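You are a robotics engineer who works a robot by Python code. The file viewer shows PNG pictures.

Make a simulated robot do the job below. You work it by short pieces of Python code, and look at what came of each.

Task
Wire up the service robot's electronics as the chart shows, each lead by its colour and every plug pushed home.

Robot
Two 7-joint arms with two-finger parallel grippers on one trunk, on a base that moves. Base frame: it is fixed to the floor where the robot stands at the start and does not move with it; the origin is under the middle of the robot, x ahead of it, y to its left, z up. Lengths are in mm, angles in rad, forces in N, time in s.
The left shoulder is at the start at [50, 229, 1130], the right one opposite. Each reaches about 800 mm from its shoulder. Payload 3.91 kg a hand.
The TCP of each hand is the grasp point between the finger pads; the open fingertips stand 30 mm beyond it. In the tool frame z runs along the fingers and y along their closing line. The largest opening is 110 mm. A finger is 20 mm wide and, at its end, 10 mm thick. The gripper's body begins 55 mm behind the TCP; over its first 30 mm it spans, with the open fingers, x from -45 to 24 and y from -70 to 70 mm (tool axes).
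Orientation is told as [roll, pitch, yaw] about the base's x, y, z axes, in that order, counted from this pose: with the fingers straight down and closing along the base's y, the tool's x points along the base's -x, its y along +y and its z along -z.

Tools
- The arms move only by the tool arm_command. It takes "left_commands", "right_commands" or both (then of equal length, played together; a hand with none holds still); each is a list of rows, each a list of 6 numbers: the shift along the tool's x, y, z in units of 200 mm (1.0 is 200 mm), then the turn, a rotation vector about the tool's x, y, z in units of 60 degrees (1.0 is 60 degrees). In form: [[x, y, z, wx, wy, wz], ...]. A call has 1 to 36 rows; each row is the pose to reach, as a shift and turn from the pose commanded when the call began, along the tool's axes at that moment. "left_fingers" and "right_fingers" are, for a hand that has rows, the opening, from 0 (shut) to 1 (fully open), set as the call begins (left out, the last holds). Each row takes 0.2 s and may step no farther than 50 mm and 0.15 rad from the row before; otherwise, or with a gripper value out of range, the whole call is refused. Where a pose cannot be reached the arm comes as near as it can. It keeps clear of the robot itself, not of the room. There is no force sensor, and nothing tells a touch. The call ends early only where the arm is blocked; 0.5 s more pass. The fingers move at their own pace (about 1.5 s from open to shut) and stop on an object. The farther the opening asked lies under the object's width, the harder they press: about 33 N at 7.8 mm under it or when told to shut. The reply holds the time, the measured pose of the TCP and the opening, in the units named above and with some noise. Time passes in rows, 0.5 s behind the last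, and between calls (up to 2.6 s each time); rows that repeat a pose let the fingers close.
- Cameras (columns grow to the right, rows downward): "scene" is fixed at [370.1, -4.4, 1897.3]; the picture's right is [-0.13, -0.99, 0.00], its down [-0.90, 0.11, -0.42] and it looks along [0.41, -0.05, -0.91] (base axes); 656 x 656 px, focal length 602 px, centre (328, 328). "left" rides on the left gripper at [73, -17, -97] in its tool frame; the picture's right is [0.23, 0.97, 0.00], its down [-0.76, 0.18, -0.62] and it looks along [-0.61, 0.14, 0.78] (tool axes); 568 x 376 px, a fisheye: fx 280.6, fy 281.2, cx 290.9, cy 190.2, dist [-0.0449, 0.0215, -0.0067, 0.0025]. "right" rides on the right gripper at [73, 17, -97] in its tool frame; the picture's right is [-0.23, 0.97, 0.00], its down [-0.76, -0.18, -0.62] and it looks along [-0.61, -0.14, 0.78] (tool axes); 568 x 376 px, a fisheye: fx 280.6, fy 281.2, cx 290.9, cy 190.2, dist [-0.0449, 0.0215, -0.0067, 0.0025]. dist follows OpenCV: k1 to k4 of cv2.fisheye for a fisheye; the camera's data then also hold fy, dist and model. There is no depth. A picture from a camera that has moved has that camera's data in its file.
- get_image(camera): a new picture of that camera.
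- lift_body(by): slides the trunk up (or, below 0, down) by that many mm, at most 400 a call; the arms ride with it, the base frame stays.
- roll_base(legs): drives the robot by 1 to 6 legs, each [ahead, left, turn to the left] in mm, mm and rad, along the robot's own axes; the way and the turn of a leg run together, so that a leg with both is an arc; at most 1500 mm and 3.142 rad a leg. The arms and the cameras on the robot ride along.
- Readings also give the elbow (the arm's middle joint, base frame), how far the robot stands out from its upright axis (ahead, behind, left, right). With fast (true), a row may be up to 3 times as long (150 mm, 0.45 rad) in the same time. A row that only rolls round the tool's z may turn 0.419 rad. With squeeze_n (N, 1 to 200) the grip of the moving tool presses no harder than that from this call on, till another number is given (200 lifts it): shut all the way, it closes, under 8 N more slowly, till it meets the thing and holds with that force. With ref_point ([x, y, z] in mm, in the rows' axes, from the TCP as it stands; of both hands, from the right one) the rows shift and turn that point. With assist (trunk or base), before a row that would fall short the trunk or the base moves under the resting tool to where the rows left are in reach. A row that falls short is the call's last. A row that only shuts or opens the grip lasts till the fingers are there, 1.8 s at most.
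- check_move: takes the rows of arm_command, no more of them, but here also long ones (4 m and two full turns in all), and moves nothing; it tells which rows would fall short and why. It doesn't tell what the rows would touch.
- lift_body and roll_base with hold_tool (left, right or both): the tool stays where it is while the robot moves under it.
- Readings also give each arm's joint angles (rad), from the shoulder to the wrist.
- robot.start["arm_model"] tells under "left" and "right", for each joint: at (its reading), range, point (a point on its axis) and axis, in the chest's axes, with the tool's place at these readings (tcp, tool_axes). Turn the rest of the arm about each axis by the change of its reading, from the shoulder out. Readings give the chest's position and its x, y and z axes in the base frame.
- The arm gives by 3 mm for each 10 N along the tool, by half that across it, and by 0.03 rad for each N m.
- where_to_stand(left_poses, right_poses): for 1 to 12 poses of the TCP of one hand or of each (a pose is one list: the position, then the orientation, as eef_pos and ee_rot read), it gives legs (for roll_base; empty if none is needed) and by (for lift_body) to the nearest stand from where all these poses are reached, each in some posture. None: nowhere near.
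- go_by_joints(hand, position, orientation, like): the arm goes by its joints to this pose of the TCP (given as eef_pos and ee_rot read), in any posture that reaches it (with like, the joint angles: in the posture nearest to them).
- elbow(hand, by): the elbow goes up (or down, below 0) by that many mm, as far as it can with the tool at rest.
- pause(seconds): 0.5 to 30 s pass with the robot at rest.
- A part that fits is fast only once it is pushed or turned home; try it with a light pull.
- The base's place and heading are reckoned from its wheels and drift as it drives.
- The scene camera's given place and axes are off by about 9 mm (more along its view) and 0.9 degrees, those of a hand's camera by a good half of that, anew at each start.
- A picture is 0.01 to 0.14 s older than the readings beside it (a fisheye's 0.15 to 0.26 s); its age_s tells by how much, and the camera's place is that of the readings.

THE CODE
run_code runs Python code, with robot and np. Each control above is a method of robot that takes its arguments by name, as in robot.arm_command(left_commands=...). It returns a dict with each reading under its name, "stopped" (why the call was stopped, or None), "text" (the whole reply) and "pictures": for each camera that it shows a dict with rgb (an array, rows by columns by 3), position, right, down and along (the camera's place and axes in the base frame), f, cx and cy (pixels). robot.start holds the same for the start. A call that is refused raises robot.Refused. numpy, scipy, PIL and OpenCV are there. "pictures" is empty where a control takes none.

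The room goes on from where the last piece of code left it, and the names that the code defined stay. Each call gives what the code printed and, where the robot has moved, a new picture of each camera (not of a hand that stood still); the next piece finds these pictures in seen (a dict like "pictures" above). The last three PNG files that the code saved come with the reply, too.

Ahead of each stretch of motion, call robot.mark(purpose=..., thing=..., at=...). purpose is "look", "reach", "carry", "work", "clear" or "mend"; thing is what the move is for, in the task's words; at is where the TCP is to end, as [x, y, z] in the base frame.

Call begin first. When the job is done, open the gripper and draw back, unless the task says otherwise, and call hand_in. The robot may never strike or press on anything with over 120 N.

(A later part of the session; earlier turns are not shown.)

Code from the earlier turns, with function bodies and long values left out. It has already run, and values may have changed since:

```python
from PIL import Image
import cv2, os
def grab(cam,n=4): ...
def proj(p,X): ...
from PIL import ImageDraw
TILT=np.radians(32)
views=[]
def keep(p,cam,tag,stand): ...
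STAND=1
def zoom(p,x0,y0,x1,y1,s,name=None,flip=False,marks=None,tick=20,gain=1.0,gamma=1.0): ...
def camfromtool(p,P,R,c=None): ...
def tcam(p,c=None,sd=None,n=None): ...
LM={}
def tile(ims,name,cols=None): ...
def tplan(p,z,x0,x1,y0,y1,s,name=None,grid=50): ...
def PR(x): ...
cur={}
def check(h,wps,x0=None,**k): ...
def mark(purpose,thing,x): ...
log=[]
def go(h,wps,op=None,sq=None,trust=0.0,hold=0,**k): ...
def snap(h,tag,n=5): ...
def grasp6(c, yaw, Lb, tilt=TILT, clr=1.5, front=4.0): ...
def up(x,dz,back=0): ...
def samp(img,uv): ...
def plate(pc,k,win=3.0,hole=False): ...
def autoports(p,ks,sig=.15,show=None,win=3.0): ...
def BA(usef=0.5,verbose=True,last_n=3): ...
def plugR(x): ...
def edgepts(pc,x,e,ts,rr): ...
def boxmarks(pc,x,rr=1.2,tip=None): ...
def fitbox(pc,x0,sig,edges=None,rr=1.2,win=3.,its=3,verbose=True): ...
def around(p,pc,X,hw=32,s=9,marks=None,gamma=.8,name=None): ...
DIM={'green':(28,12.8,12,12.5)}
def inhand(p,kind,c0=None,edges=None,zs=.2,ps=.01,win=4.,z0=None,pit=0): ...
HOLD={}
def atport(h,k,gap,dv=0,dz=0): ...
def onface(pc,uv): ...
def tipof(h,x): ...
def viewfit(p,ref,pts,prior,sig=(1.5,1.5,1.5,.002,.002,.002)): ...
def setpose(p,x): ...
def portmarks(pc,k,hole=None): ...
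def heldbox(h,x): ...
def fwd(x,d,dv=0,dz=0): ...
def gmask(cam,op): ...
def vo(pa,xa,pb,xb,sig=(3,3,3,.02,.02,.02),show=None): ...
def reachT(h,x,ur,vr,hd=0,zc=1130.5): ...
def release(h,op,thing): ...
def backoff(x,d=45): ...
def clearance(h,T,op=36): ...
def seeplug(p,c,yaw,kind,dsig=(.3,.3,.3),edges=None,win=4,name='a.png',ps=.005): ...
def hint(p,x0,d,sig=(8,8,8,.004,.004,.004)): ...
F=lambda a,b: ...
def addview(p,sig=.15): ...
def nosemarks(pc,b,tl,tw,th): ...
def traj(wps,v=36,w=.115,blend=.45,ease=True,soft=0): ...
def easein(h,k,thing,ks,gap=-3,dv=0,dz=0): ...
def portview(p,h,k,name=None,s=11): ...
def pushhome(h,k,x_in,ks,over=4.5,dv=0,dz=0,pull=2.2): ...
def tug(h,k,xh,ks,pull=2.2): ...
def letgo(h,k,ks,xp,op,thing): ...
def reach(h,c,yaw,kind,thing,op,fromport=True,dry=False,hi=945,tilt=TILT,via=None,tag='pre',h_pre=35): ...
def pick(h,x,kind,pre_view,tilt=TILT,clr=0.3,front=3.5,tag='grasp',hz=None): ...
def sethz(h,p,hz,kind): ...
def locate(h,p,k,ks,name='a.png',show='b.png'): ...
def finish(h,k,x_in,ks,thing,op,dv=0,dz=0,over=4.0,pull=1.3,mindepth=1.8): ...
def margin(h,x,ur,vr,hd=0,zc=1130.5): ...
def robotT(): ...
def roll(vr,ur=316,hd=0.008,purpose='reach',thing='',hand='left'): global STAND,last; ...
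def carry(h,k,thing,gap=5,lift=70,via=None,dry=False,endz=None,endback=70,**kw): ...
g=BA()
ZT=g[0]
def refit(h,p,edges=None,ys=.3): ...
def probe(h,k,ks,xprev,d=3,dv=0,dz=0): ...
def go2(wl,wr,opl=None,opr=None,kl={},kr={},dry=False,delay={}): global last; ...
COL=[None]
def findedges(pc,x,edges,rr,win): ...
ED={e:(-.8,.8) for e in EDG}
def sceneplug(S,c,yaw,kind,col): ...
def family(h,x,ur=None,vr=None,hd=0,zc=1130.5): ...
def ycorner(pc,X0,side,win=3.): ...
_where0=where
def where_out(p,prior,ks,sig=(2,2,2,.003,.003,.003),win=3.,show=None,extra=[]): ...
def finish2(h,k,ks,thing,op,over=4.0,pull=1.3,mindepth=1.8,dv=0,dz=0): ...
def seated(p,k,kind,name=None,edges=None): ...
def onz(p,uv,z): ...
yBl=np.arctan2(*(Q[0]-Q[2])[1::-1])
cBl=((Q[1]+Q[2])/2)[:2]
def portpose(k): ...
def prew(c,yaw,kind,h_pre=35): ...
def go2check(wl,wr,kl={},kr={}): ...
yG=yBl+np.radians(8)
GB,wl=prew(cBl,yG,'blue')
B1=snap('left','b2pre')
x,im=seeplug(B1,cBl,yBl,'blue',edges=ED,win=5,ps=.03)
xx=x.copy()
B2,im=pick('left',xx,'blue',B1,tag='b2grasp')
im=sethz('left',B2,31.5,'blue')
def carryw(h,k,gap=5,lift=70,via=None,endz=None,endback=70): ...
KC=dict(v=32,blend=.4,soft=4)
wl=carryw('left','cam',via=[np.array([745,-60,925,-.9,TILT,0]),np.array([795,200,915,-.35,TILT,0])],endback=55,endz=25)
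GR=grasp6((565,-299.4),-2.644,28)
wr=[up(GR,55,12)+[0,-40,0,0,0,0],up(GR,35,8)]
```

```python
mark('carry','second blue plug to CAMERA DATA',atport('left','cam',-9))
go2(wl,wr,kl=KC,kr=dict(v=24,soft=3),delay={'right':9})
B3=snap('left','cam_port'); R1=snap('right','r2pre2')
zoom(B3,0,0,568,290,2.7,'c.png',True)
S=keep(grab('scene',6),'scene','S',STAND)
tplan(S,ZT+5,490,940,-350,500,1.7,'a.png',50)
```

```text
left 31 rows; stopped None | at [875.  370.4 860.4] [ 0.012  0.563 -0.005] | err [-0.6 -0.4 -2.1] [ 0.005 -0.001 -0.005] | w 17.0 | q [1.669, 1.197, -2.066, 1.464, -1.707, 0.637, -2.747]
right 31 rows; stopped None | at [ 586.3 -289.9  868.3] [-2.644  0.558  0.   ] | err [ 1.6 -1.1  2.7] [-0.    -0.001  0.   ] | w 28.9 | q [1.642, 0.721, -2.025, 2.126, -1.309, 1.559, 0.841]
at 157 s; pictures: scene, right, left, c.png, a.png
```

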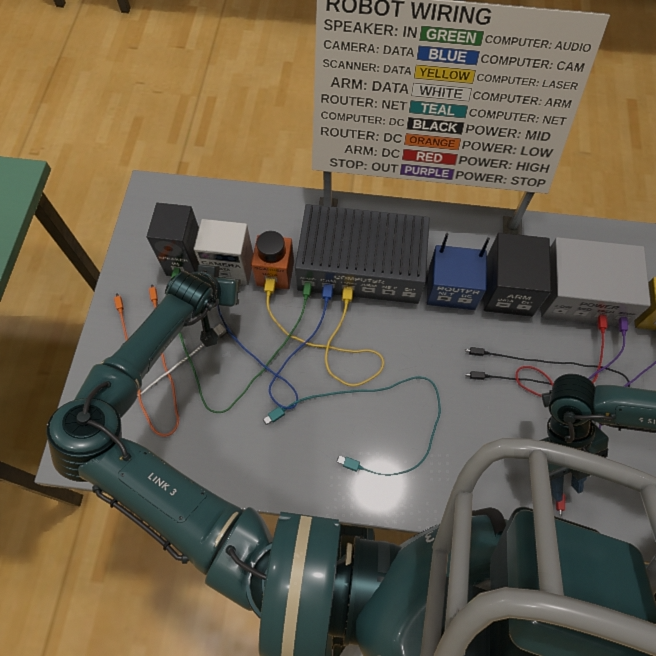

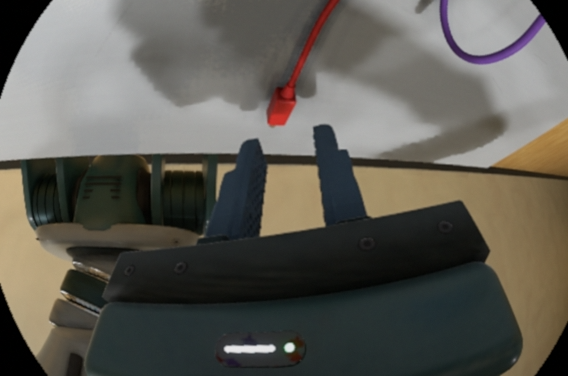

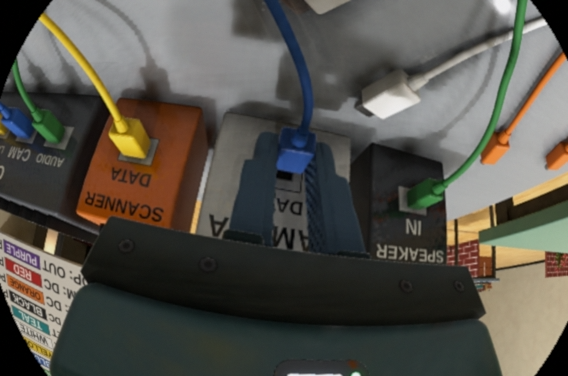

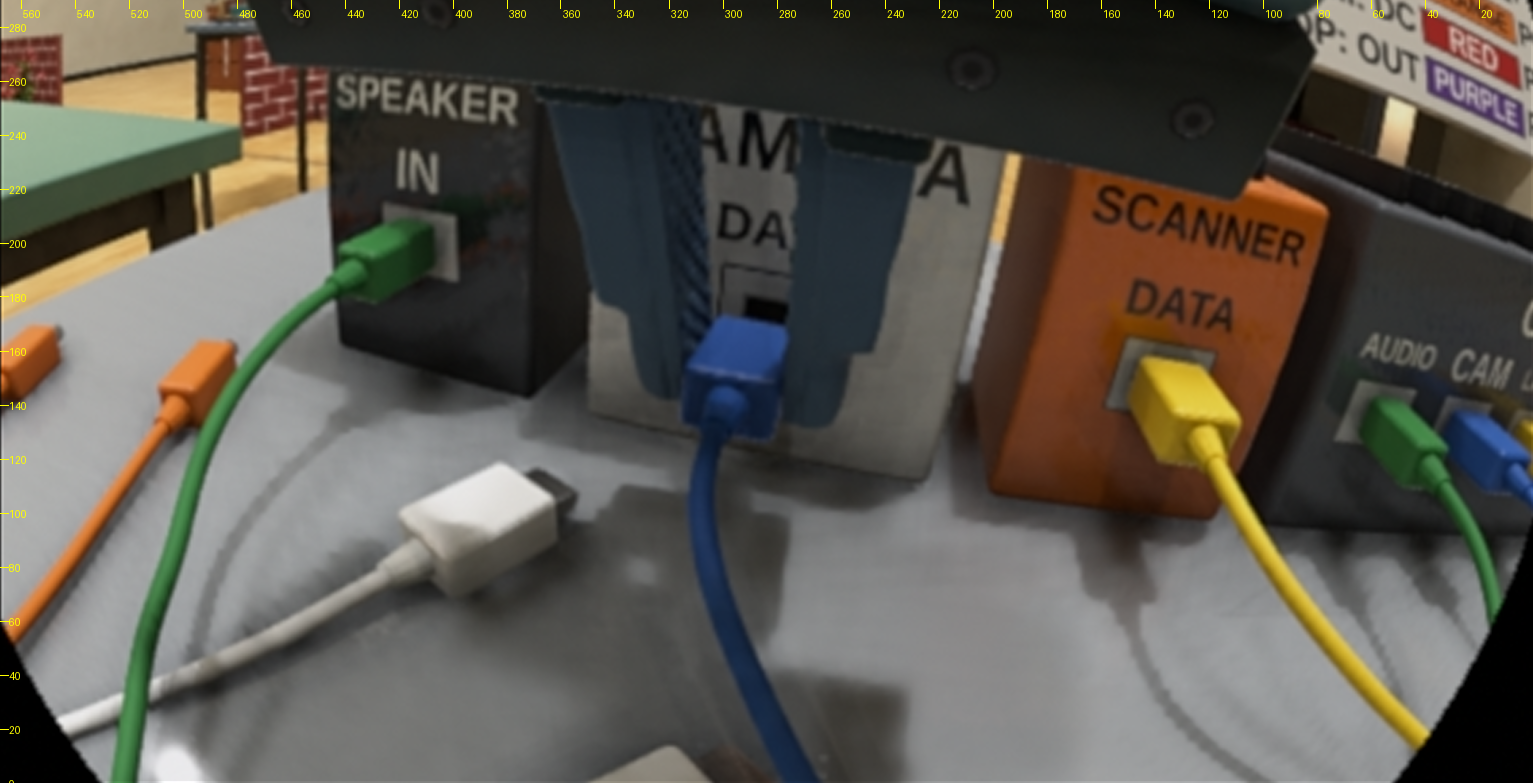

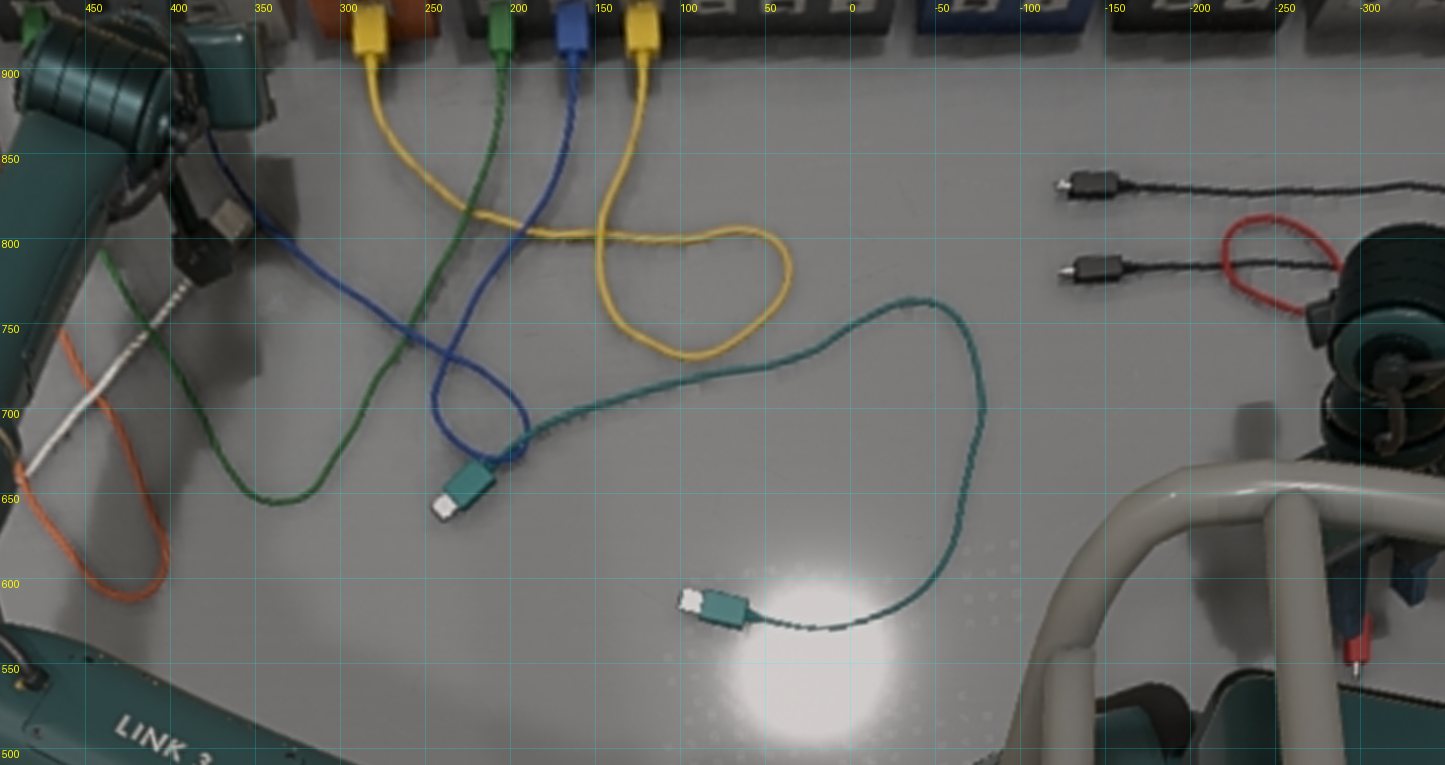

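```python
def facept(v,z): return np.array([g[2]+g[3]*v+g[5],v,z])
def facerect(p,v0,v1,z0,z1,s=4,pc=None):
    pc=pc or tcam(p); vv=np.arange(v1,v0,-1/s); zz=np.arange(z1,z0,-1/s); V,Z=np.meshgrid(vv,zz)
    X=np.stack([g[2]+g[3]*V+g[5],V,Z],-1); return samp(pc['rgb'],proj(pc,X.reshape(-1,3)).reshape(*V.shape,2))
def faceshow(p,v0,v1,z0=795,z1=895,s=4):
    im=Image.fromarray(np.clip(facerect(p,v0,v1,z0,z1,s)*1.2,0,255).astype(np.uint8)); d=ImageDraw.Draw(im)
    for v in range(int(np.ceil(v0/20)*20),int(v1),20): d.line([((v1-v)*s,0),((v1-v)*s,8)],fill='yellow'); d.text(((v1-v)*s+2,8),str(v),fill='yellow')
    for z in range(int(np.ceil(z0/20)*20),int(z1),20): d.line([(0,(z1-z)*s),(8,(z1-z)*s)],fill='yellow'); d.text((9,(z1-z)*s-5),str(z),fill='yellow')
    d.text((40,30),p['tag'],fill='red'); return im
print(LM['P_cam'],LM['P_scan'],LM['P_spk'],g[2]+g[3]*372)
tile([faceshow(v,180,520) for v in (views[8],views[21],B3)],'a.png',1)
```

```text
[917.96392994 371.59705626 837.06248929] [918.65111535 276.64944015 837.10340575] [917.24315641 466.59901837 837.12293466] 917.9135626009453
at 157 s; pictures: a.png
```

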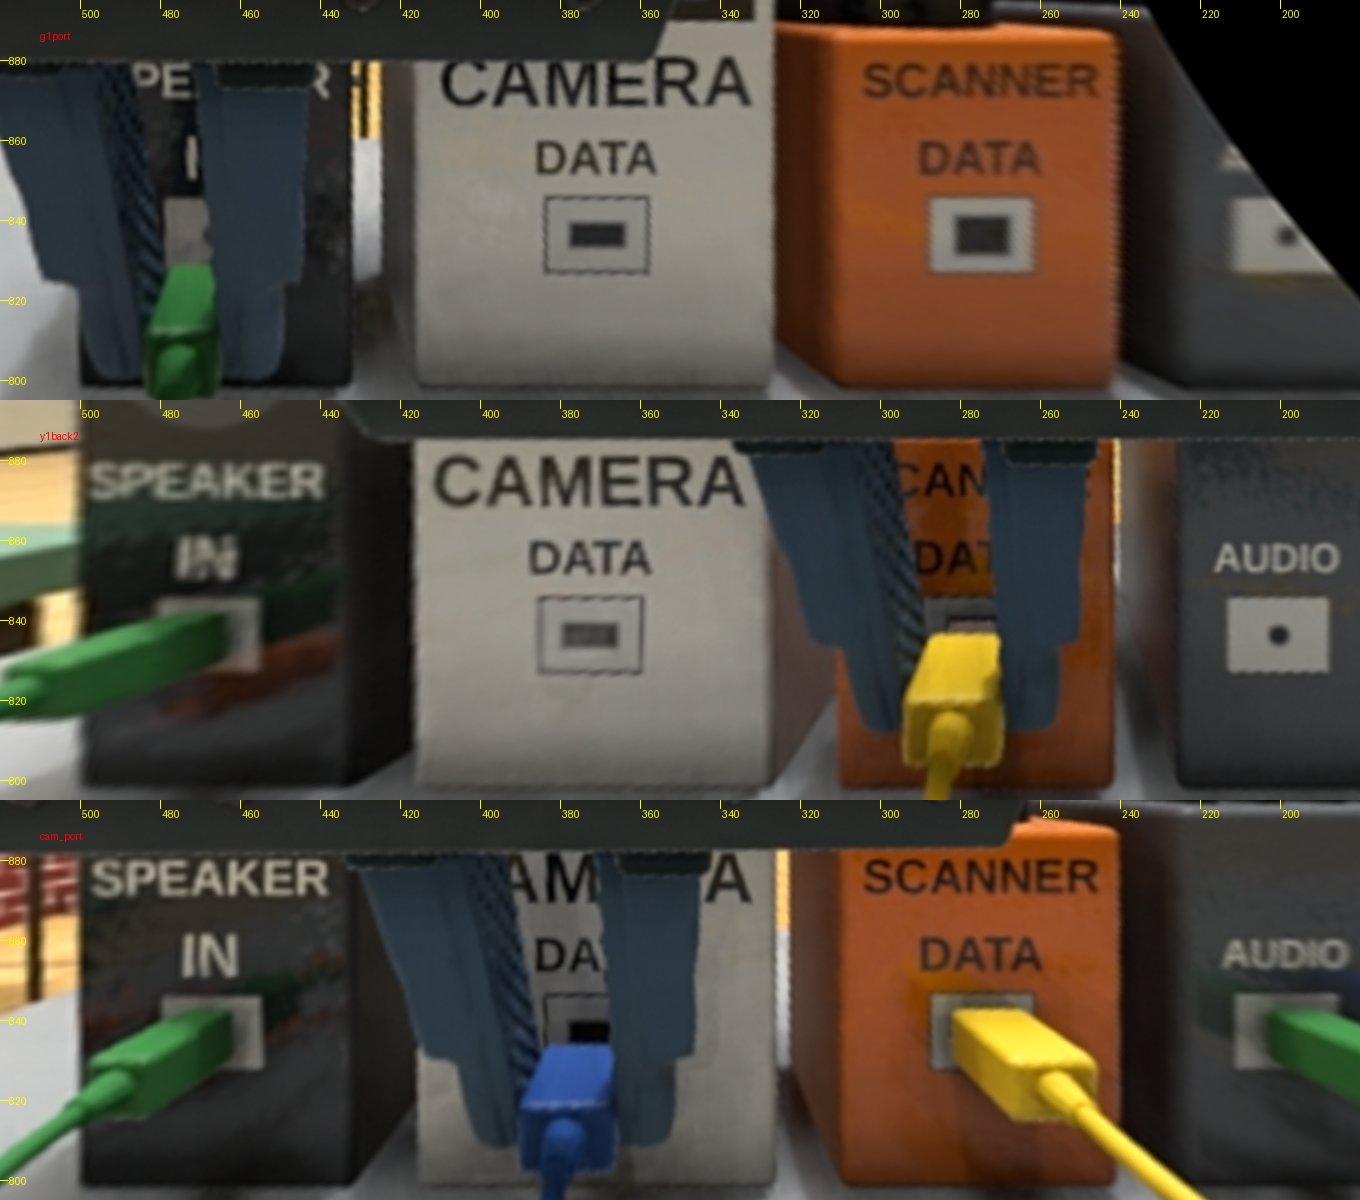

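```python
def trect(pc,v,z,hw,hh,s=6,off=0.):
    vv=v-np.arange(-hw*s,hw*s+1)/s; zz=z-np.arange(-hh*s,hh*s+1)/s; V,Z=np.meshgrid(vv,zz)
    X=np.stack([g[2]+g[3]*V+off,V,Z],-1); I=samp(pc['rgb'],proj(pc,X.reshape(-1,3)).reshape(*V.shape,2))
    return cv2.GaussianBlur(I.mean(-1).astype(np.float32),(0,0),2)
TX={}
def addtext(name,ref,v,z,hw,hh): TX[name]=(v,z,hw,hh,trect(tcam(ref),v,z,hw,hh))
def textpt(pc,name,win=3,s=6):
    v,z,hw,hh,T=TX[name]; I=trect(pc,v,z,hw+win,hh+win)
    C=cv2.matchTemplate(I,T,cv2.TM_CCOEFF_NORMED); i,j=np.unravel_index(C.argmax(),C.shape)
    f=lambda a,b,c:.5*(a-c)/(a-2*b+c)
    di=f(*C[i-1:i+2,j]) if 0<i<C.shape[0]-1 else 0; dj=f(*C[i,j-1:j+2]) if 0<j<C.shape[1]-1 else 0
    dv=-(j+dj-win*s)/s; dz=-(i+di-win*s)/s
    X=lambda v,z:np.array([g[2]+g[3]*v,v,z])
    return X(v,z),proj(pc,X(v+dv,z+dz))[0],C.max()
def where(p,prior,ks,sig=(2,2,2,.003,.003,.003),win=3.,show=None,extra=[]):
    "ks: free ports ('*' = by hole) and '#name' = lettering"
    x=np.array(prior,float); kt=[k[1:] for k in ks if k[0]=='#']; kp=[k for k in ks if k[0]!='#']
    if not kt: return _where0(p,prior,ks,sig,win,show,extra)
    for it in range(2):
        pc=camfromtool(p,*PR(x)); pts=list(extra); nm=[]
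        for k in kt:
            X,uv,sc=textpt(pc,k,3 if it==0 else 2); nm.append('%s[%.2f]'%(k,sc)); pts.append((X,uv,.2 if sc>.75 else 30))
        for k in kp:
            X,sz,s=plate(pc,k.rstrip('*'),win if it==0 else 2,k.endswith('*')); pts.append((LM['P_'+k.rstrip('*')],proj(pc,X)[0],.15)); nm.append('%s(%.1fx%.1f)'%(k,*sz))
        x,e=viewfit(p,None,pts,np.array(prior,float),sig)
    print(p['tag'],x[:3].round(2),x[3:].round(4),'d',(x-prior)[:3].round(2),' '.join('%s e%.1f,%.1f'%(n,*a) for n,a in zip(nm,e[len(extra):])))
    setpose(p,x); return x
addtext('scanD',views[8],276.6,856.5,17,6); addtext('scanS',views[8],276.6,876,30,5.5)
addtext('camDA',views[21],379.5,856.5,7,6); addtext('camDA8',views[8],379.5,856.5,7,6)
addtext('spkIN',views[21],466.6,856.5,10,7); addtext('audio',views[21],201.8,856.5,17,6)
KS=['#scanD','#camDA','#camDA8','#spkIN','#audio']
xl=locate('left',B3,'cam',KS,show=None)
COL[0]='blue'; H2,im=refit('left',B3); im.save('c.png')
```

```text
cam_port [ 586.14 -290.86  864.98] [-2.6461  0.562   0.0023] d [ 0.53 -0.51 -1.82] scanD[0.00] e2.7,-1.7 camDA[0.00] e0.8,-0.2 camDA8[0.00] e0.8,-0.2 spkIN[0.00] e0.2,0.6 audio[0.00] e5.8,-2.9
cam_port [ 586.68 -291.37  863.16] [-2.6478  0.566   0.0046] d [ 0.54 -0.51 -1.82] scanD[0.00] e2.6,-1.7 camDA[0.00] e0.8,-0.2 camDA8[0.00] e0.8,-0.2 spkIN[0.00] e0.2,0.6 audio[0.00] e5.7,-3.1
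tip-port [-363.92 -681.25    0.79]
box [ 573.87 -298.86  837.81] [-2.648  0.006  0.005] [28.02 18.01 12.16] | res ft:-0.2 ft:-0.0 rt:-0.7 rt:-0.4 lt:0.1 lt:-0.0 rl:0.0 rl:-0.0 rb:0.3 rb:0.4
in tool [ 1.08  0.4  29.35] was [ 1.44  0.5  29.13] pitch to tool 32.09
at 157 s; pictures: a.png, c.png
```

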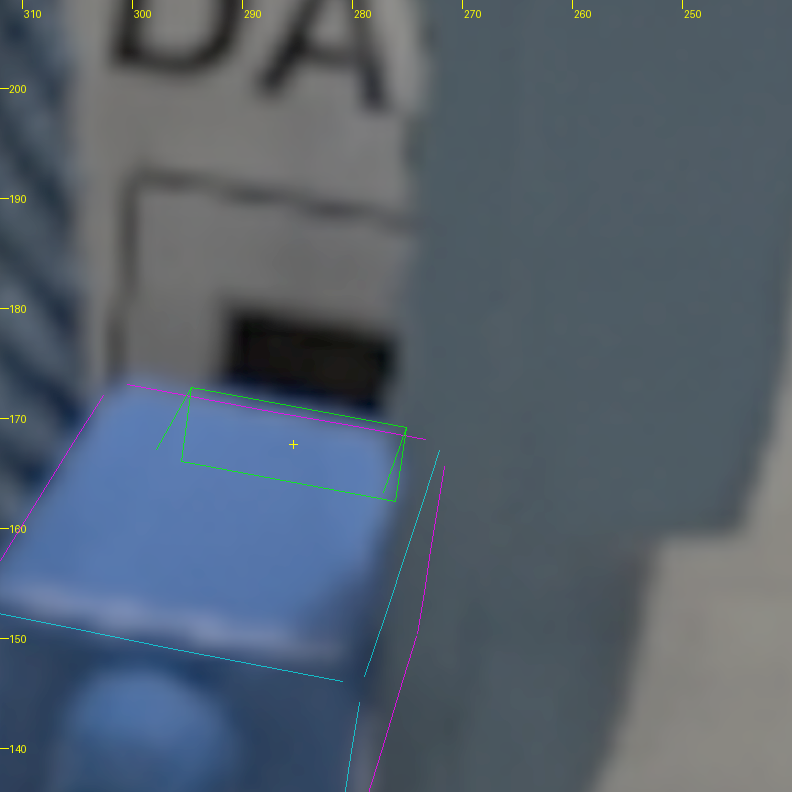

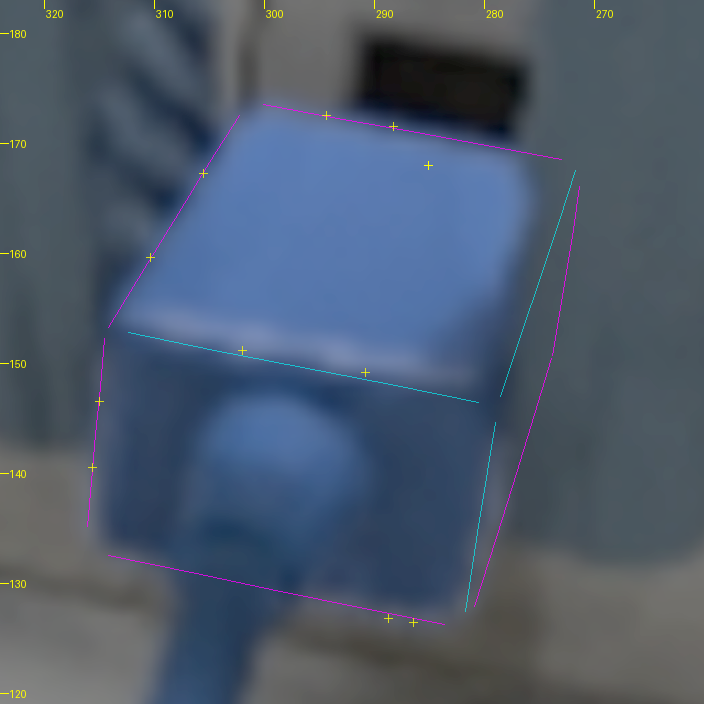

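```python
def lastlog(h): return [l for l in log if l[0]==h][-1]
def locate(h,p,k,ks,name='a.png',show=None):
    x0=lastlog(h)[2]+np.r_[-.7,-.5,-1.2,0,0,0]
    x=where(p,x0,ks,sig=(4,4,4,.006,.006,.006)); x[3:]=(x[3:]+x0[3:])/2; x=where(p,x,ks,sig=(4,4,4,.006,.006,.006),show=show)
    cur[h]=x.copy(); print('tip-port',(tipof(h,x)-LM['P_'+k]).round(2)); portview(p,h,k,name); return x
xl=locate('left',B3,'cam',KS)
H2,im=refit('left',B3); im.save('c.png')
```

```text
cam_port [876.84 372.44 859.42] [ 0.0033  0.563  -0.0053] d [2.52 2.58 0.22] scanD[0.89] e0.2,0.1 camDA[0.93] e-0.9,-0.1 camDA8[0.95] e0.5,0.0 spkIN[0.92] e0.0,0.0 audio[0.95] e-0.1,-0.1
cam_port [876.86 372.48 859.41] [ 0.0029  0.563  -0.0054] d [ 0.02  0.04 -0.01] scanD[0.89] e0.1,0.1 camDA[0.93] e-1.0,-0.1 camDA8[0.95] e0.5,0.0 spkIN[0.92] e0.0,0.0 audio[0.95] e-0.1,-0.0
tip-port [-3.77  1.36 -3.08]
box [891.67 372.82 834.01] [ 0.003  0.003 -0.005] [28.02 18.   12.14] | res ft:-0.2 ft:-0.0 rt:-0.7 rt:-0.4 lt:0.1 lt:-0.1 rl:-0.0 rl:-0.1 rb:0.4 rb:0.5
in tool [ 1.03  0.43 29.39] was [ 1.44  0.5  29.13] pitch to tool 32.08
at 157 s; pictures: a.png, c.png
```

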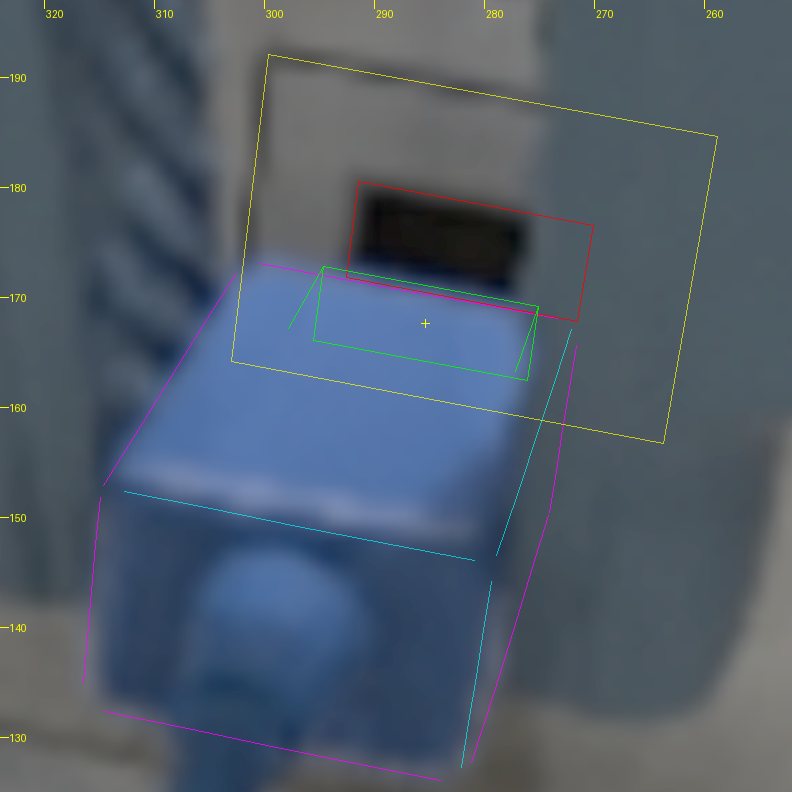

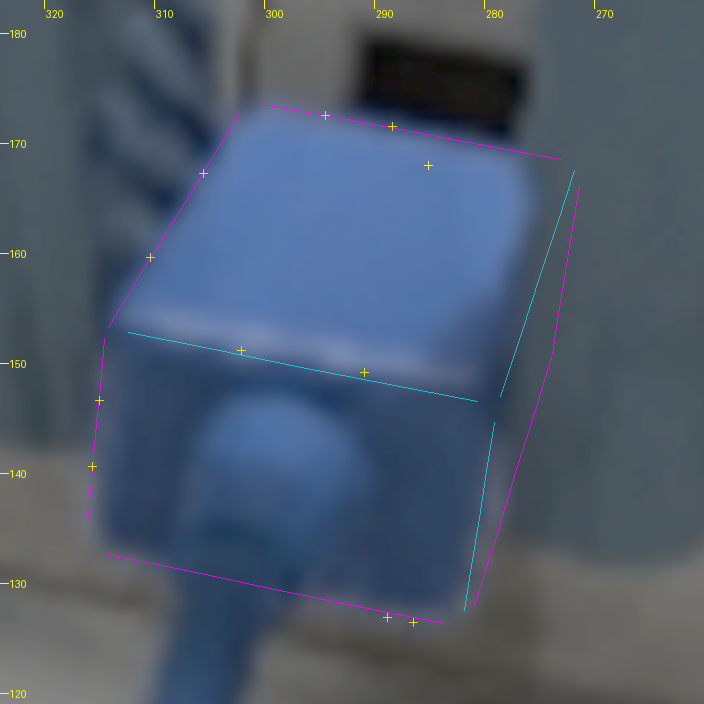

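```python
HOLD['left']=H2; HOLD['left']['c'][1]=.5
def easein(h,k,thing,ks,gap=-3,dv=0,dz=0):
    mark('work',thing,atport(h,k,-DIM[HOLD[h]['kind']][3]))
    Tt=atport(h,k,gap,dv,dz); e=tipof(h,cur[h])-LM['P_'+k]; g0=-e[0]
    g1=max(1.5,g0*.55) if np.hypot(e[1],e[2])<2 else max(2.5,g0*.8)
    go(h,[atport(h,k,g1,dv,dz),Tt],v=4,blend=.3,trust=1,soft=2)
    p=snap(h,k+'_in',4)
    x=where(p,(Tt+log[-1][2])/2,ks,sig=(3,3,3,.008,.008,.008))
    print('tip-port',(tipof(h,x)-LM['P_'+k]).round(2),'off aim',(x-Tt).round(3))
    return p,x
B4,xi=easein('left','cam','second blue plug into CAMERA DATA',KS)
portview(B4,'left','cam','a.png')
```

```text
left 7 rows; stopped None | at [879.5 370.3 864.5] [0.011 0.559 0.004] | err [-3.8 -0.6  2. ] [ 0.004 -0.001  0.004] | w 17.0 | q [1.674, 1.185, -2.061, 1.456, -1.71, 0.649, -2.744] t 158.3
cam_in [881.2  371.32 863.03] [0.003  0.5593 0.0033] d [-0.16  0.77 -0.48] scanD[0.91] e0.1,0.0 camDA[0.94] e-1.0,-0.0 camDA8[0.96] e0.4,0.0 spkIN[0.90] e0.0,-0.0 audio[0.95] e-0.1,-0.0
tip-port [0.96 0.42 0.5 ] off aim [-2.032  0.474  0.52  -0.004 -0.001  0.003]
at 158 s; pictures: scene, left, a.png
```

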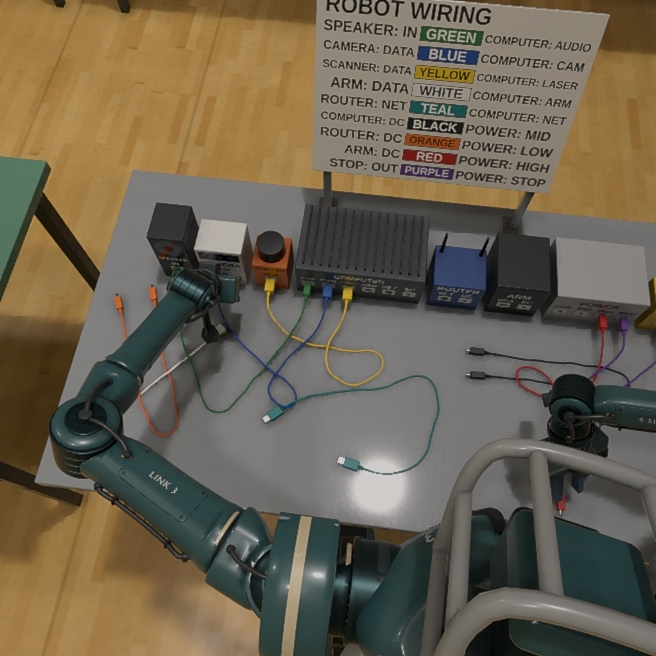

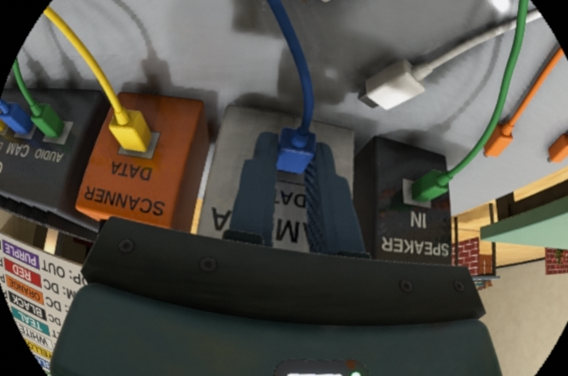

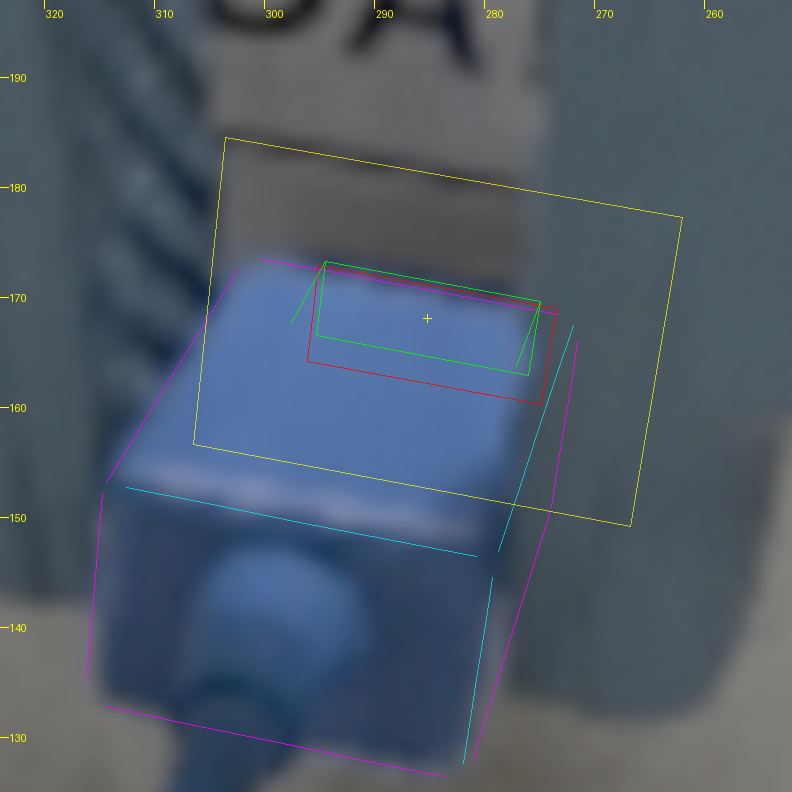

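```python
B5,xi2=probe('left','cam',KS,xi,d=2.5,dv=-.4,dz=-.6)
portview(B5,'left','cam','a.png')
```

```text
left 5 rows; stopped None | at [881.9 368.3 862.9] [0.01  0.559 0.004] | err [-3.8 -2.2  1. ] [ 0.003 -0.001  0.004] | w 17.0 | q [1.669, 1.175, -2.059, 1.443, -1.702, 0.651, -2.749] t 159.4
cam_probe [883.56 370.67 862.67] [0.0032 0.5593 0.0032] d [ 0.61 -0.66 -0.36] scanD[0.91] e0.1,0.0 camDA[0.86] e-1.0,-0.1 camDA8[0.90] e0.4,0.0 spkIN[0.92] e0.0,0.1 audio[0.95] e-0.1,0.0
tip-port [ 3.31 -0.22  0.14] moved [ 2.359 -0.652 -0.362  0.    -0.    -0.   ] off aim [-2.176  0.204  0.758 -0.004 -0.001  0.003]
at 159 s; pictures: scene, a.png
```

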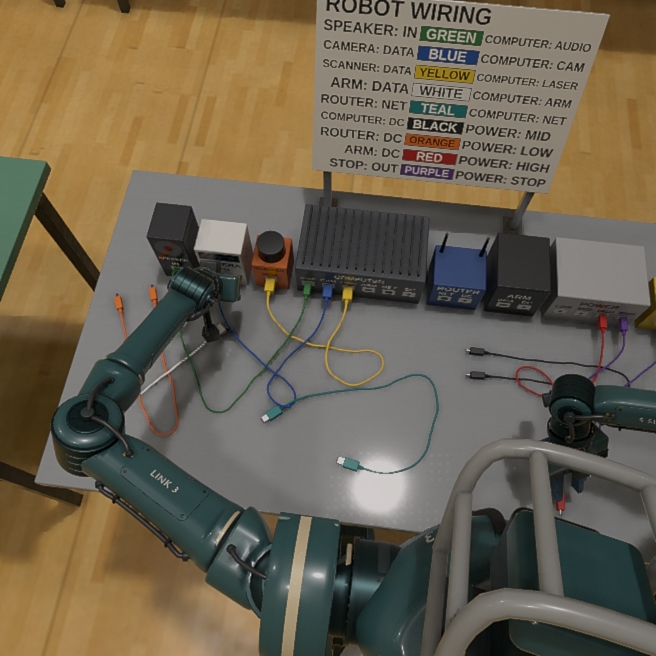

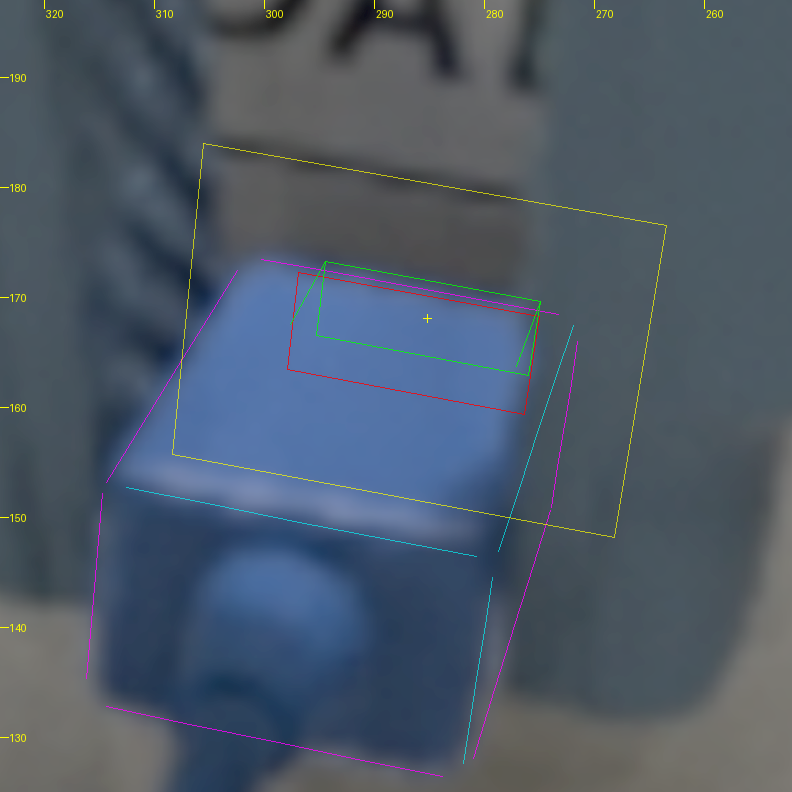

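```python
cur['left']=xi2.copy()
print(finish('left','cam',xi2,KS,'second blue plug in CAMERA DATA',32,dv=.15,dz=0))
```

```text
left 6 rows; stopped None | at [888.5 370.5 864.2] [0.013 0.554 0.005] | err [-4.7 -0.4  1.5] [ 0.01  -0.005  0.002] | w 17.0 | q [1.658, 1.148, -2.049, 1.4, -1.665, 0.654, -2.782] t 160.7
cam_home [890.22 371.34 862.61] [0.0036 0.5593 0.0033] d [ 0.98  0.63 -0.06] scanD[0.90] e0.1,-0.0 camDA[0.80] e-1.2,0.0 camDA8[0.84] e0.4,0.2 spkIN[0.91] e0.1,-0.2 audio[0.95] e-0.1,-0.1
HOME tip-port [9.98 0.46 0.08] held back [ 3.022 -0.448  0.055 -0.    -0.    -0.   ]
left 4 rows; stopped None | at [888.4 370.5 864. ] [0.009 0.563 0.005] | err [-0.5 -0.4  1.3] [0.006 0.004 0.002] | w 17.0 | q [1.658, 1.155, -2.049, 1.414, -1.684, 0.648, -2.766] t 161.6
cam_pull [890.71 371.44 862.6 ] [0.0023 0.5593 0.0031] d [ 0.49  0.1  -0.01] scanD[0.89] e0.1,-0.0 camDA[0.79] e-1.2,0.0 camDA8[0.83] e0.4,0.2 spkIN[0.91] e0.1,-0.1 audio[0.95] e-0.1,-0.1
PULL tip-port [10.46  0.51  0.07] moved [ 0.49  0.05 -0.01] cmd-actual [-1.785 -0.579  0.07   0.001 -0.     0.   ]
left 1 rows; stopped None | at [888.2 370.2 863.7] [0.009 0.564 0.005] | err [-0.8 -0.6  1. ] [0.006 0.005 0.002] | w 31.7 | q [1.66, 1.159, -2.051, 1.417, -1.689, 0.646, -2.763] t 162.4
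cam_free [889.28 371.74 862.38] [0.0027 0.5592 0.0035] d [ 0.36  0.88 -0.29] scanD[0.90] e0.1,-0.0 camDA[0.85] e-1.1,0.0 camDA8[0.89] e0.5,0.1 spkIN[0.91] e0.0,-0.1 audio[0.95] e-0.0,-0.0
sprang [-1.43   0.304 -0.22   0.    -0.     0.   ]
True
at 162 s; pictures: scene, left, a.png
```

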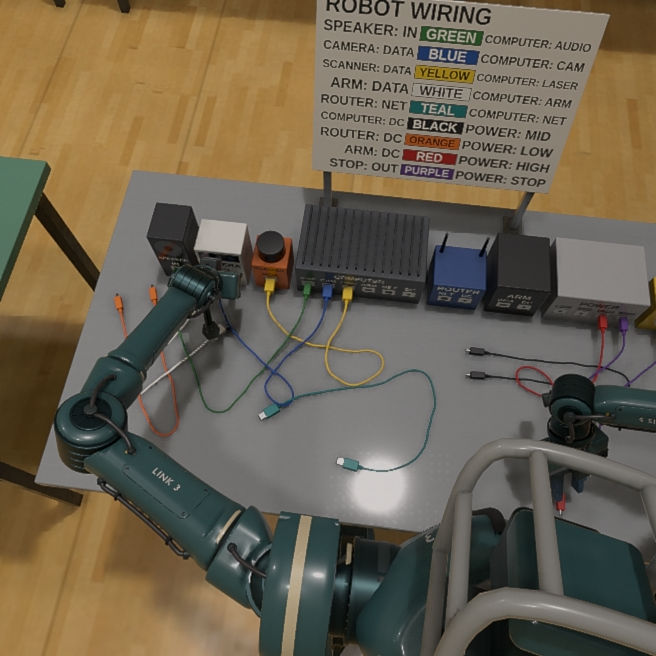

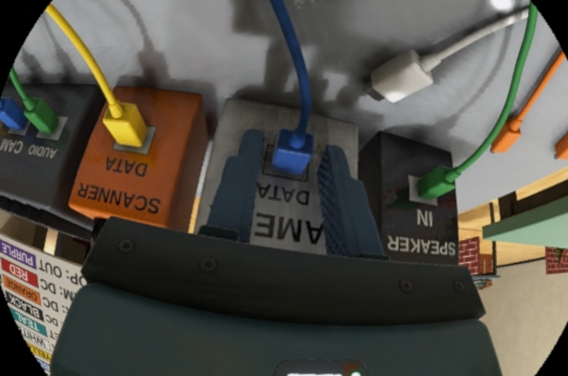

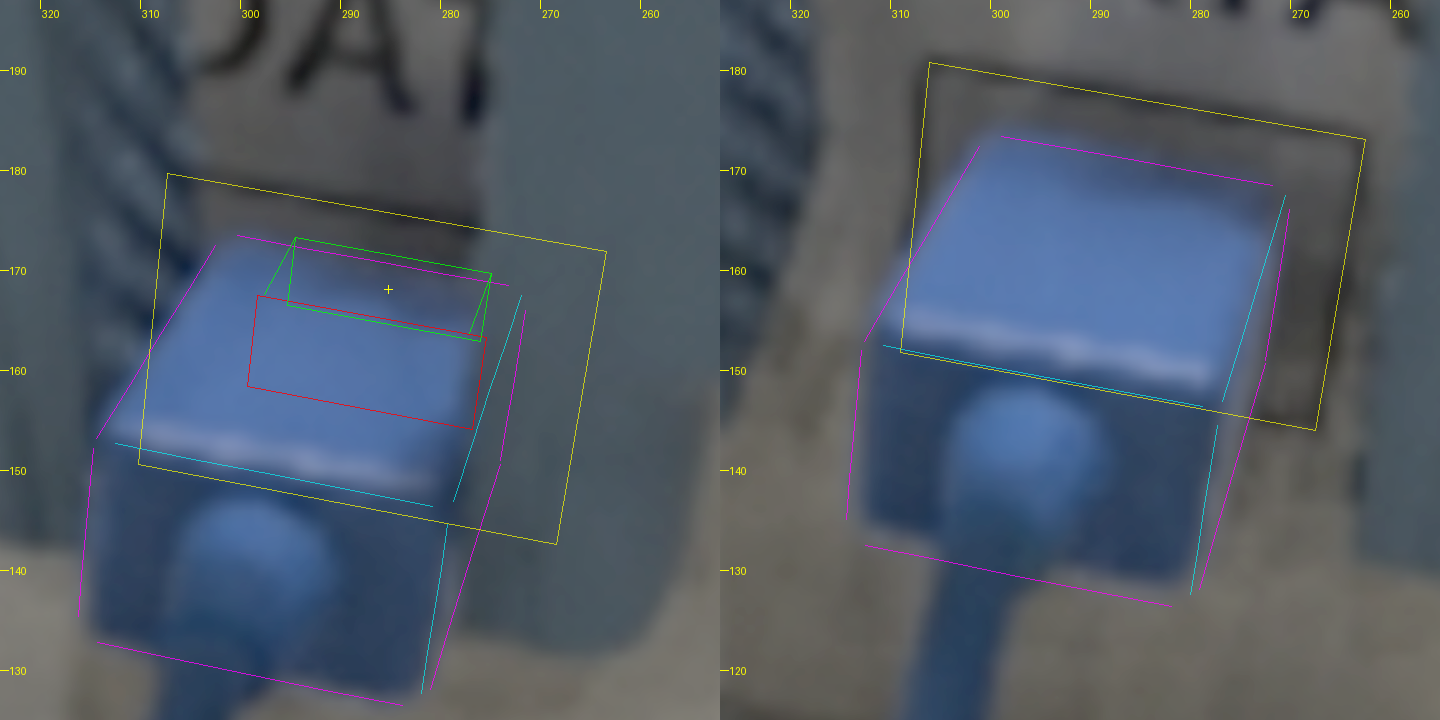

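```python
R1=snap('right','r2pre3'); COL[0]='red'
a=onz(R1,(277,124),ZT+12); b=onz(R1,(285,101),ZT+12); y0=np.arctan2(*(a-b)[1::-1]); c0=(a+b)[:2]/2; print(c0,np.degrees(y0))
x,im=seeplug(R1,c0,y0,'dc',edges=ED); x,im=seeplug(R1,x[:2],x[3],'dc',edges=ED)
im.save('a.png'); zoom(R1,0,0,568,290,2.7,'c.png',True)
print(cur['right'])
```

```text
[ 559.65182795 -298.12457789] -175.9225199369755
box [ 558.92 -298.02  804.31] [-3.116  0.    -0.   ] [28.04 12.44 11.91] | res ft:-0.4 ft:0.2 rt:0.2 rt:0.2 rb:-0.3 rb:1.1 lt:0.4 lt:-0.2 Rt:-0.8 Rt:-1.5 Rb:0.4 Rb:0.1 rl:-0.1 rl:0.0 rR:-0.6 rR:0.2 fR:-0.1 fR:0.1
box [ 558.9  -298.03  804.3 ] [-3.117  0.    -0.   ] [28.04 12.43 11.91] | res ft:-0.4 ft:0.2 rt:0.3 rt:0.2 rb:-0.2 rb:1.1 lt:0.4 lt:-0.2 Rt:-0.8 Rt:-1.5 Rb:0.4 Rb:0.1 rl:-0.1 rl:0.0 rR:-0.7 rR:0.2 fR:-0.1 fR:0.1
[ 586.30623792 -289.85251389  868.3          -2.6444269     0.558         0.        ]
at 162 s; pictures: a.png, c.png
```

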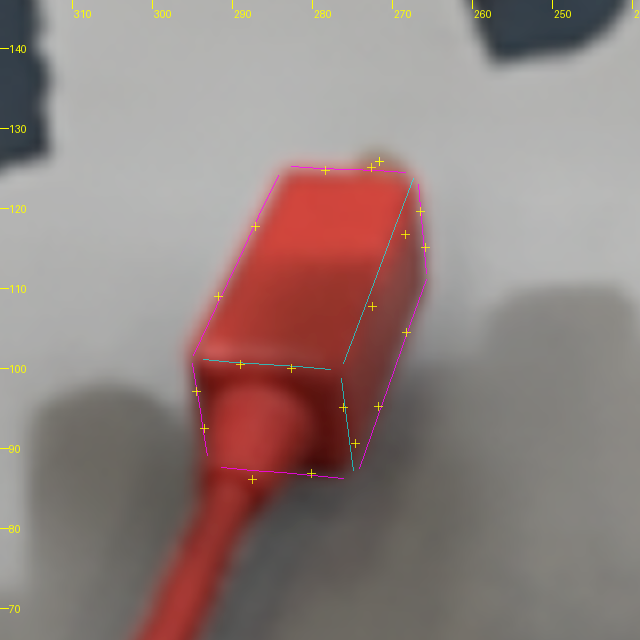

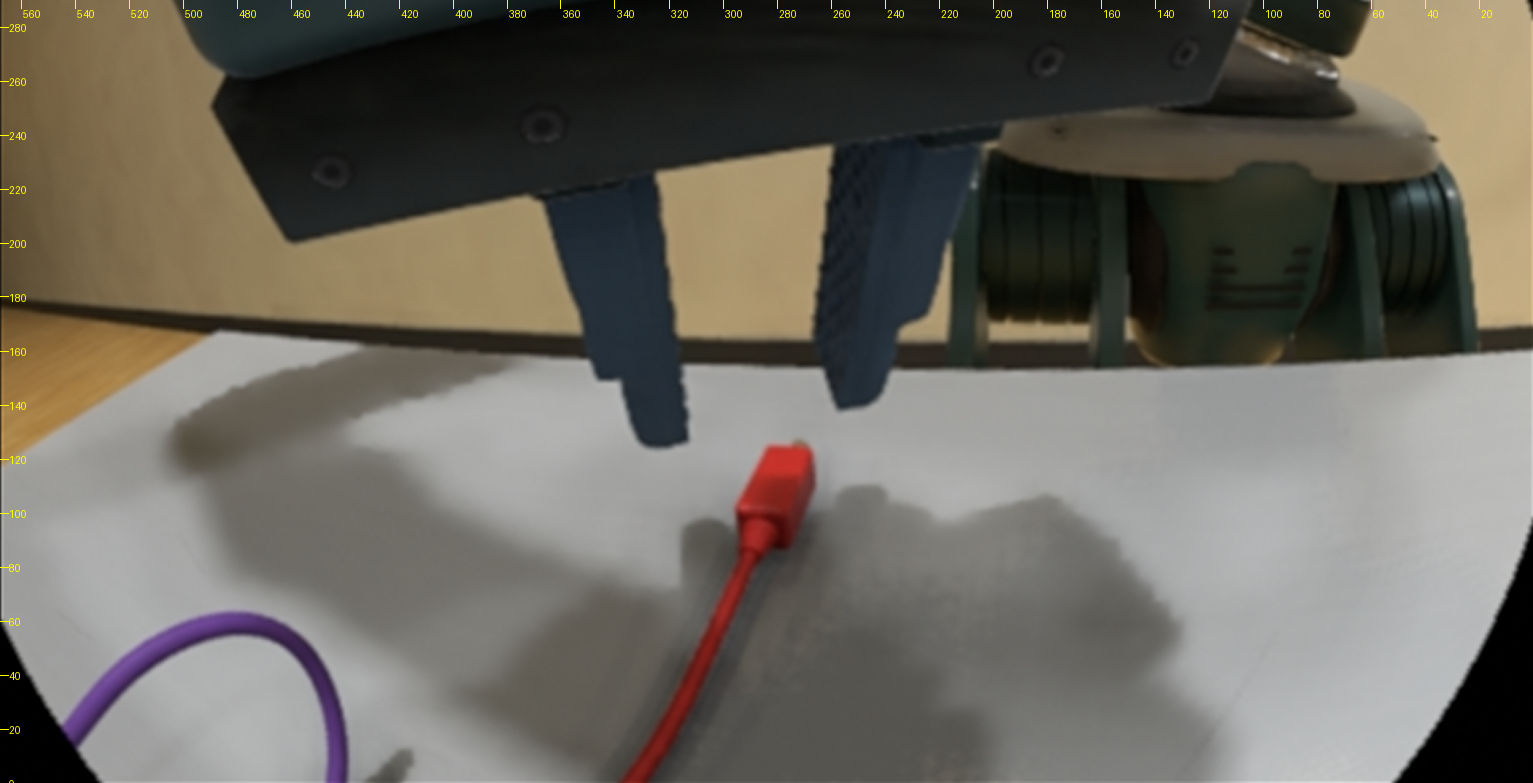

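```python
xx=x.copy(); xx[3]=-3.07
G=grasp6(xx[:2],xx[3],28,TILT,.3,3.5)
r=check('right',[up(G,14),G],v=20,blend=.4,soft=1)
if 'every row' in r['text']:
    mark('reach','second red plug',G)
    R2,im=pick('right',xx,'dc',R1,tag='r2grasp')
    im=sethz('right',R2,32.3,'dc')
    im.save('a.png'); zoom(R2,0,0,568,290,2.7,'c.png',True)
```

```text
8 rows: every row is in reach
right 8 rows; stopped None | at [ 572.4 -299.5  830.6] [-3.074  0.566  0.   ] | err [-0.4 -2.5  1.2] [-0.004  0.007  0.   ] | w 28.9 | q [1.58, 0.867, -2.082, 2.11, -1.302, 1.379, 1.063] t 164.4
right 1 rows; stopped None | at [ 572.9 -299.1  830.8] [-3.078  0.564  0.   ] | err [ 0.1 -2.   1.4] [-0.008  0.005  0.   ] | w 12.0 | q [1.58, 0.867, -2.08, 2.108, -1.302, 1.377, 1.063] t 165.2
z readings over table [32.3 32.5 32.5] aim 31.0
box [ 558.52 -298.23  804.32] [-3.07  -0.001  0.   ] [27.97 13.2  12.  ] | res ft:0.1 ft:-0.1 rt:-0.7 rt:-0.1 Rt:0.1 Rt:-1.2 rl:0.7 rl:1.3 rR:0.1 rR:-0.1
in tool [ 1.56  0.17 29.24] axis [-0.845 -0.     0.535] pitch to tool 32.31
height used 31.58
box [ 557.06 -298.07  804.34] [-3.07  0.    0.  ] [27.99 13.27 12.  ] | res ft:0.1 ft:-0.1 rt:-0.7 rt:0.1 Rt:0.2 Rt:-1.1 rl:0.9 rl:1.5 rR:0.1 rR:-0.1
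in tool [ 0.72 -0.09 30.61] axis [-0.846 -0.     0.533] pitch to tool 32.21
at 165 s; pictures: scene, right, a.png, c.png
```

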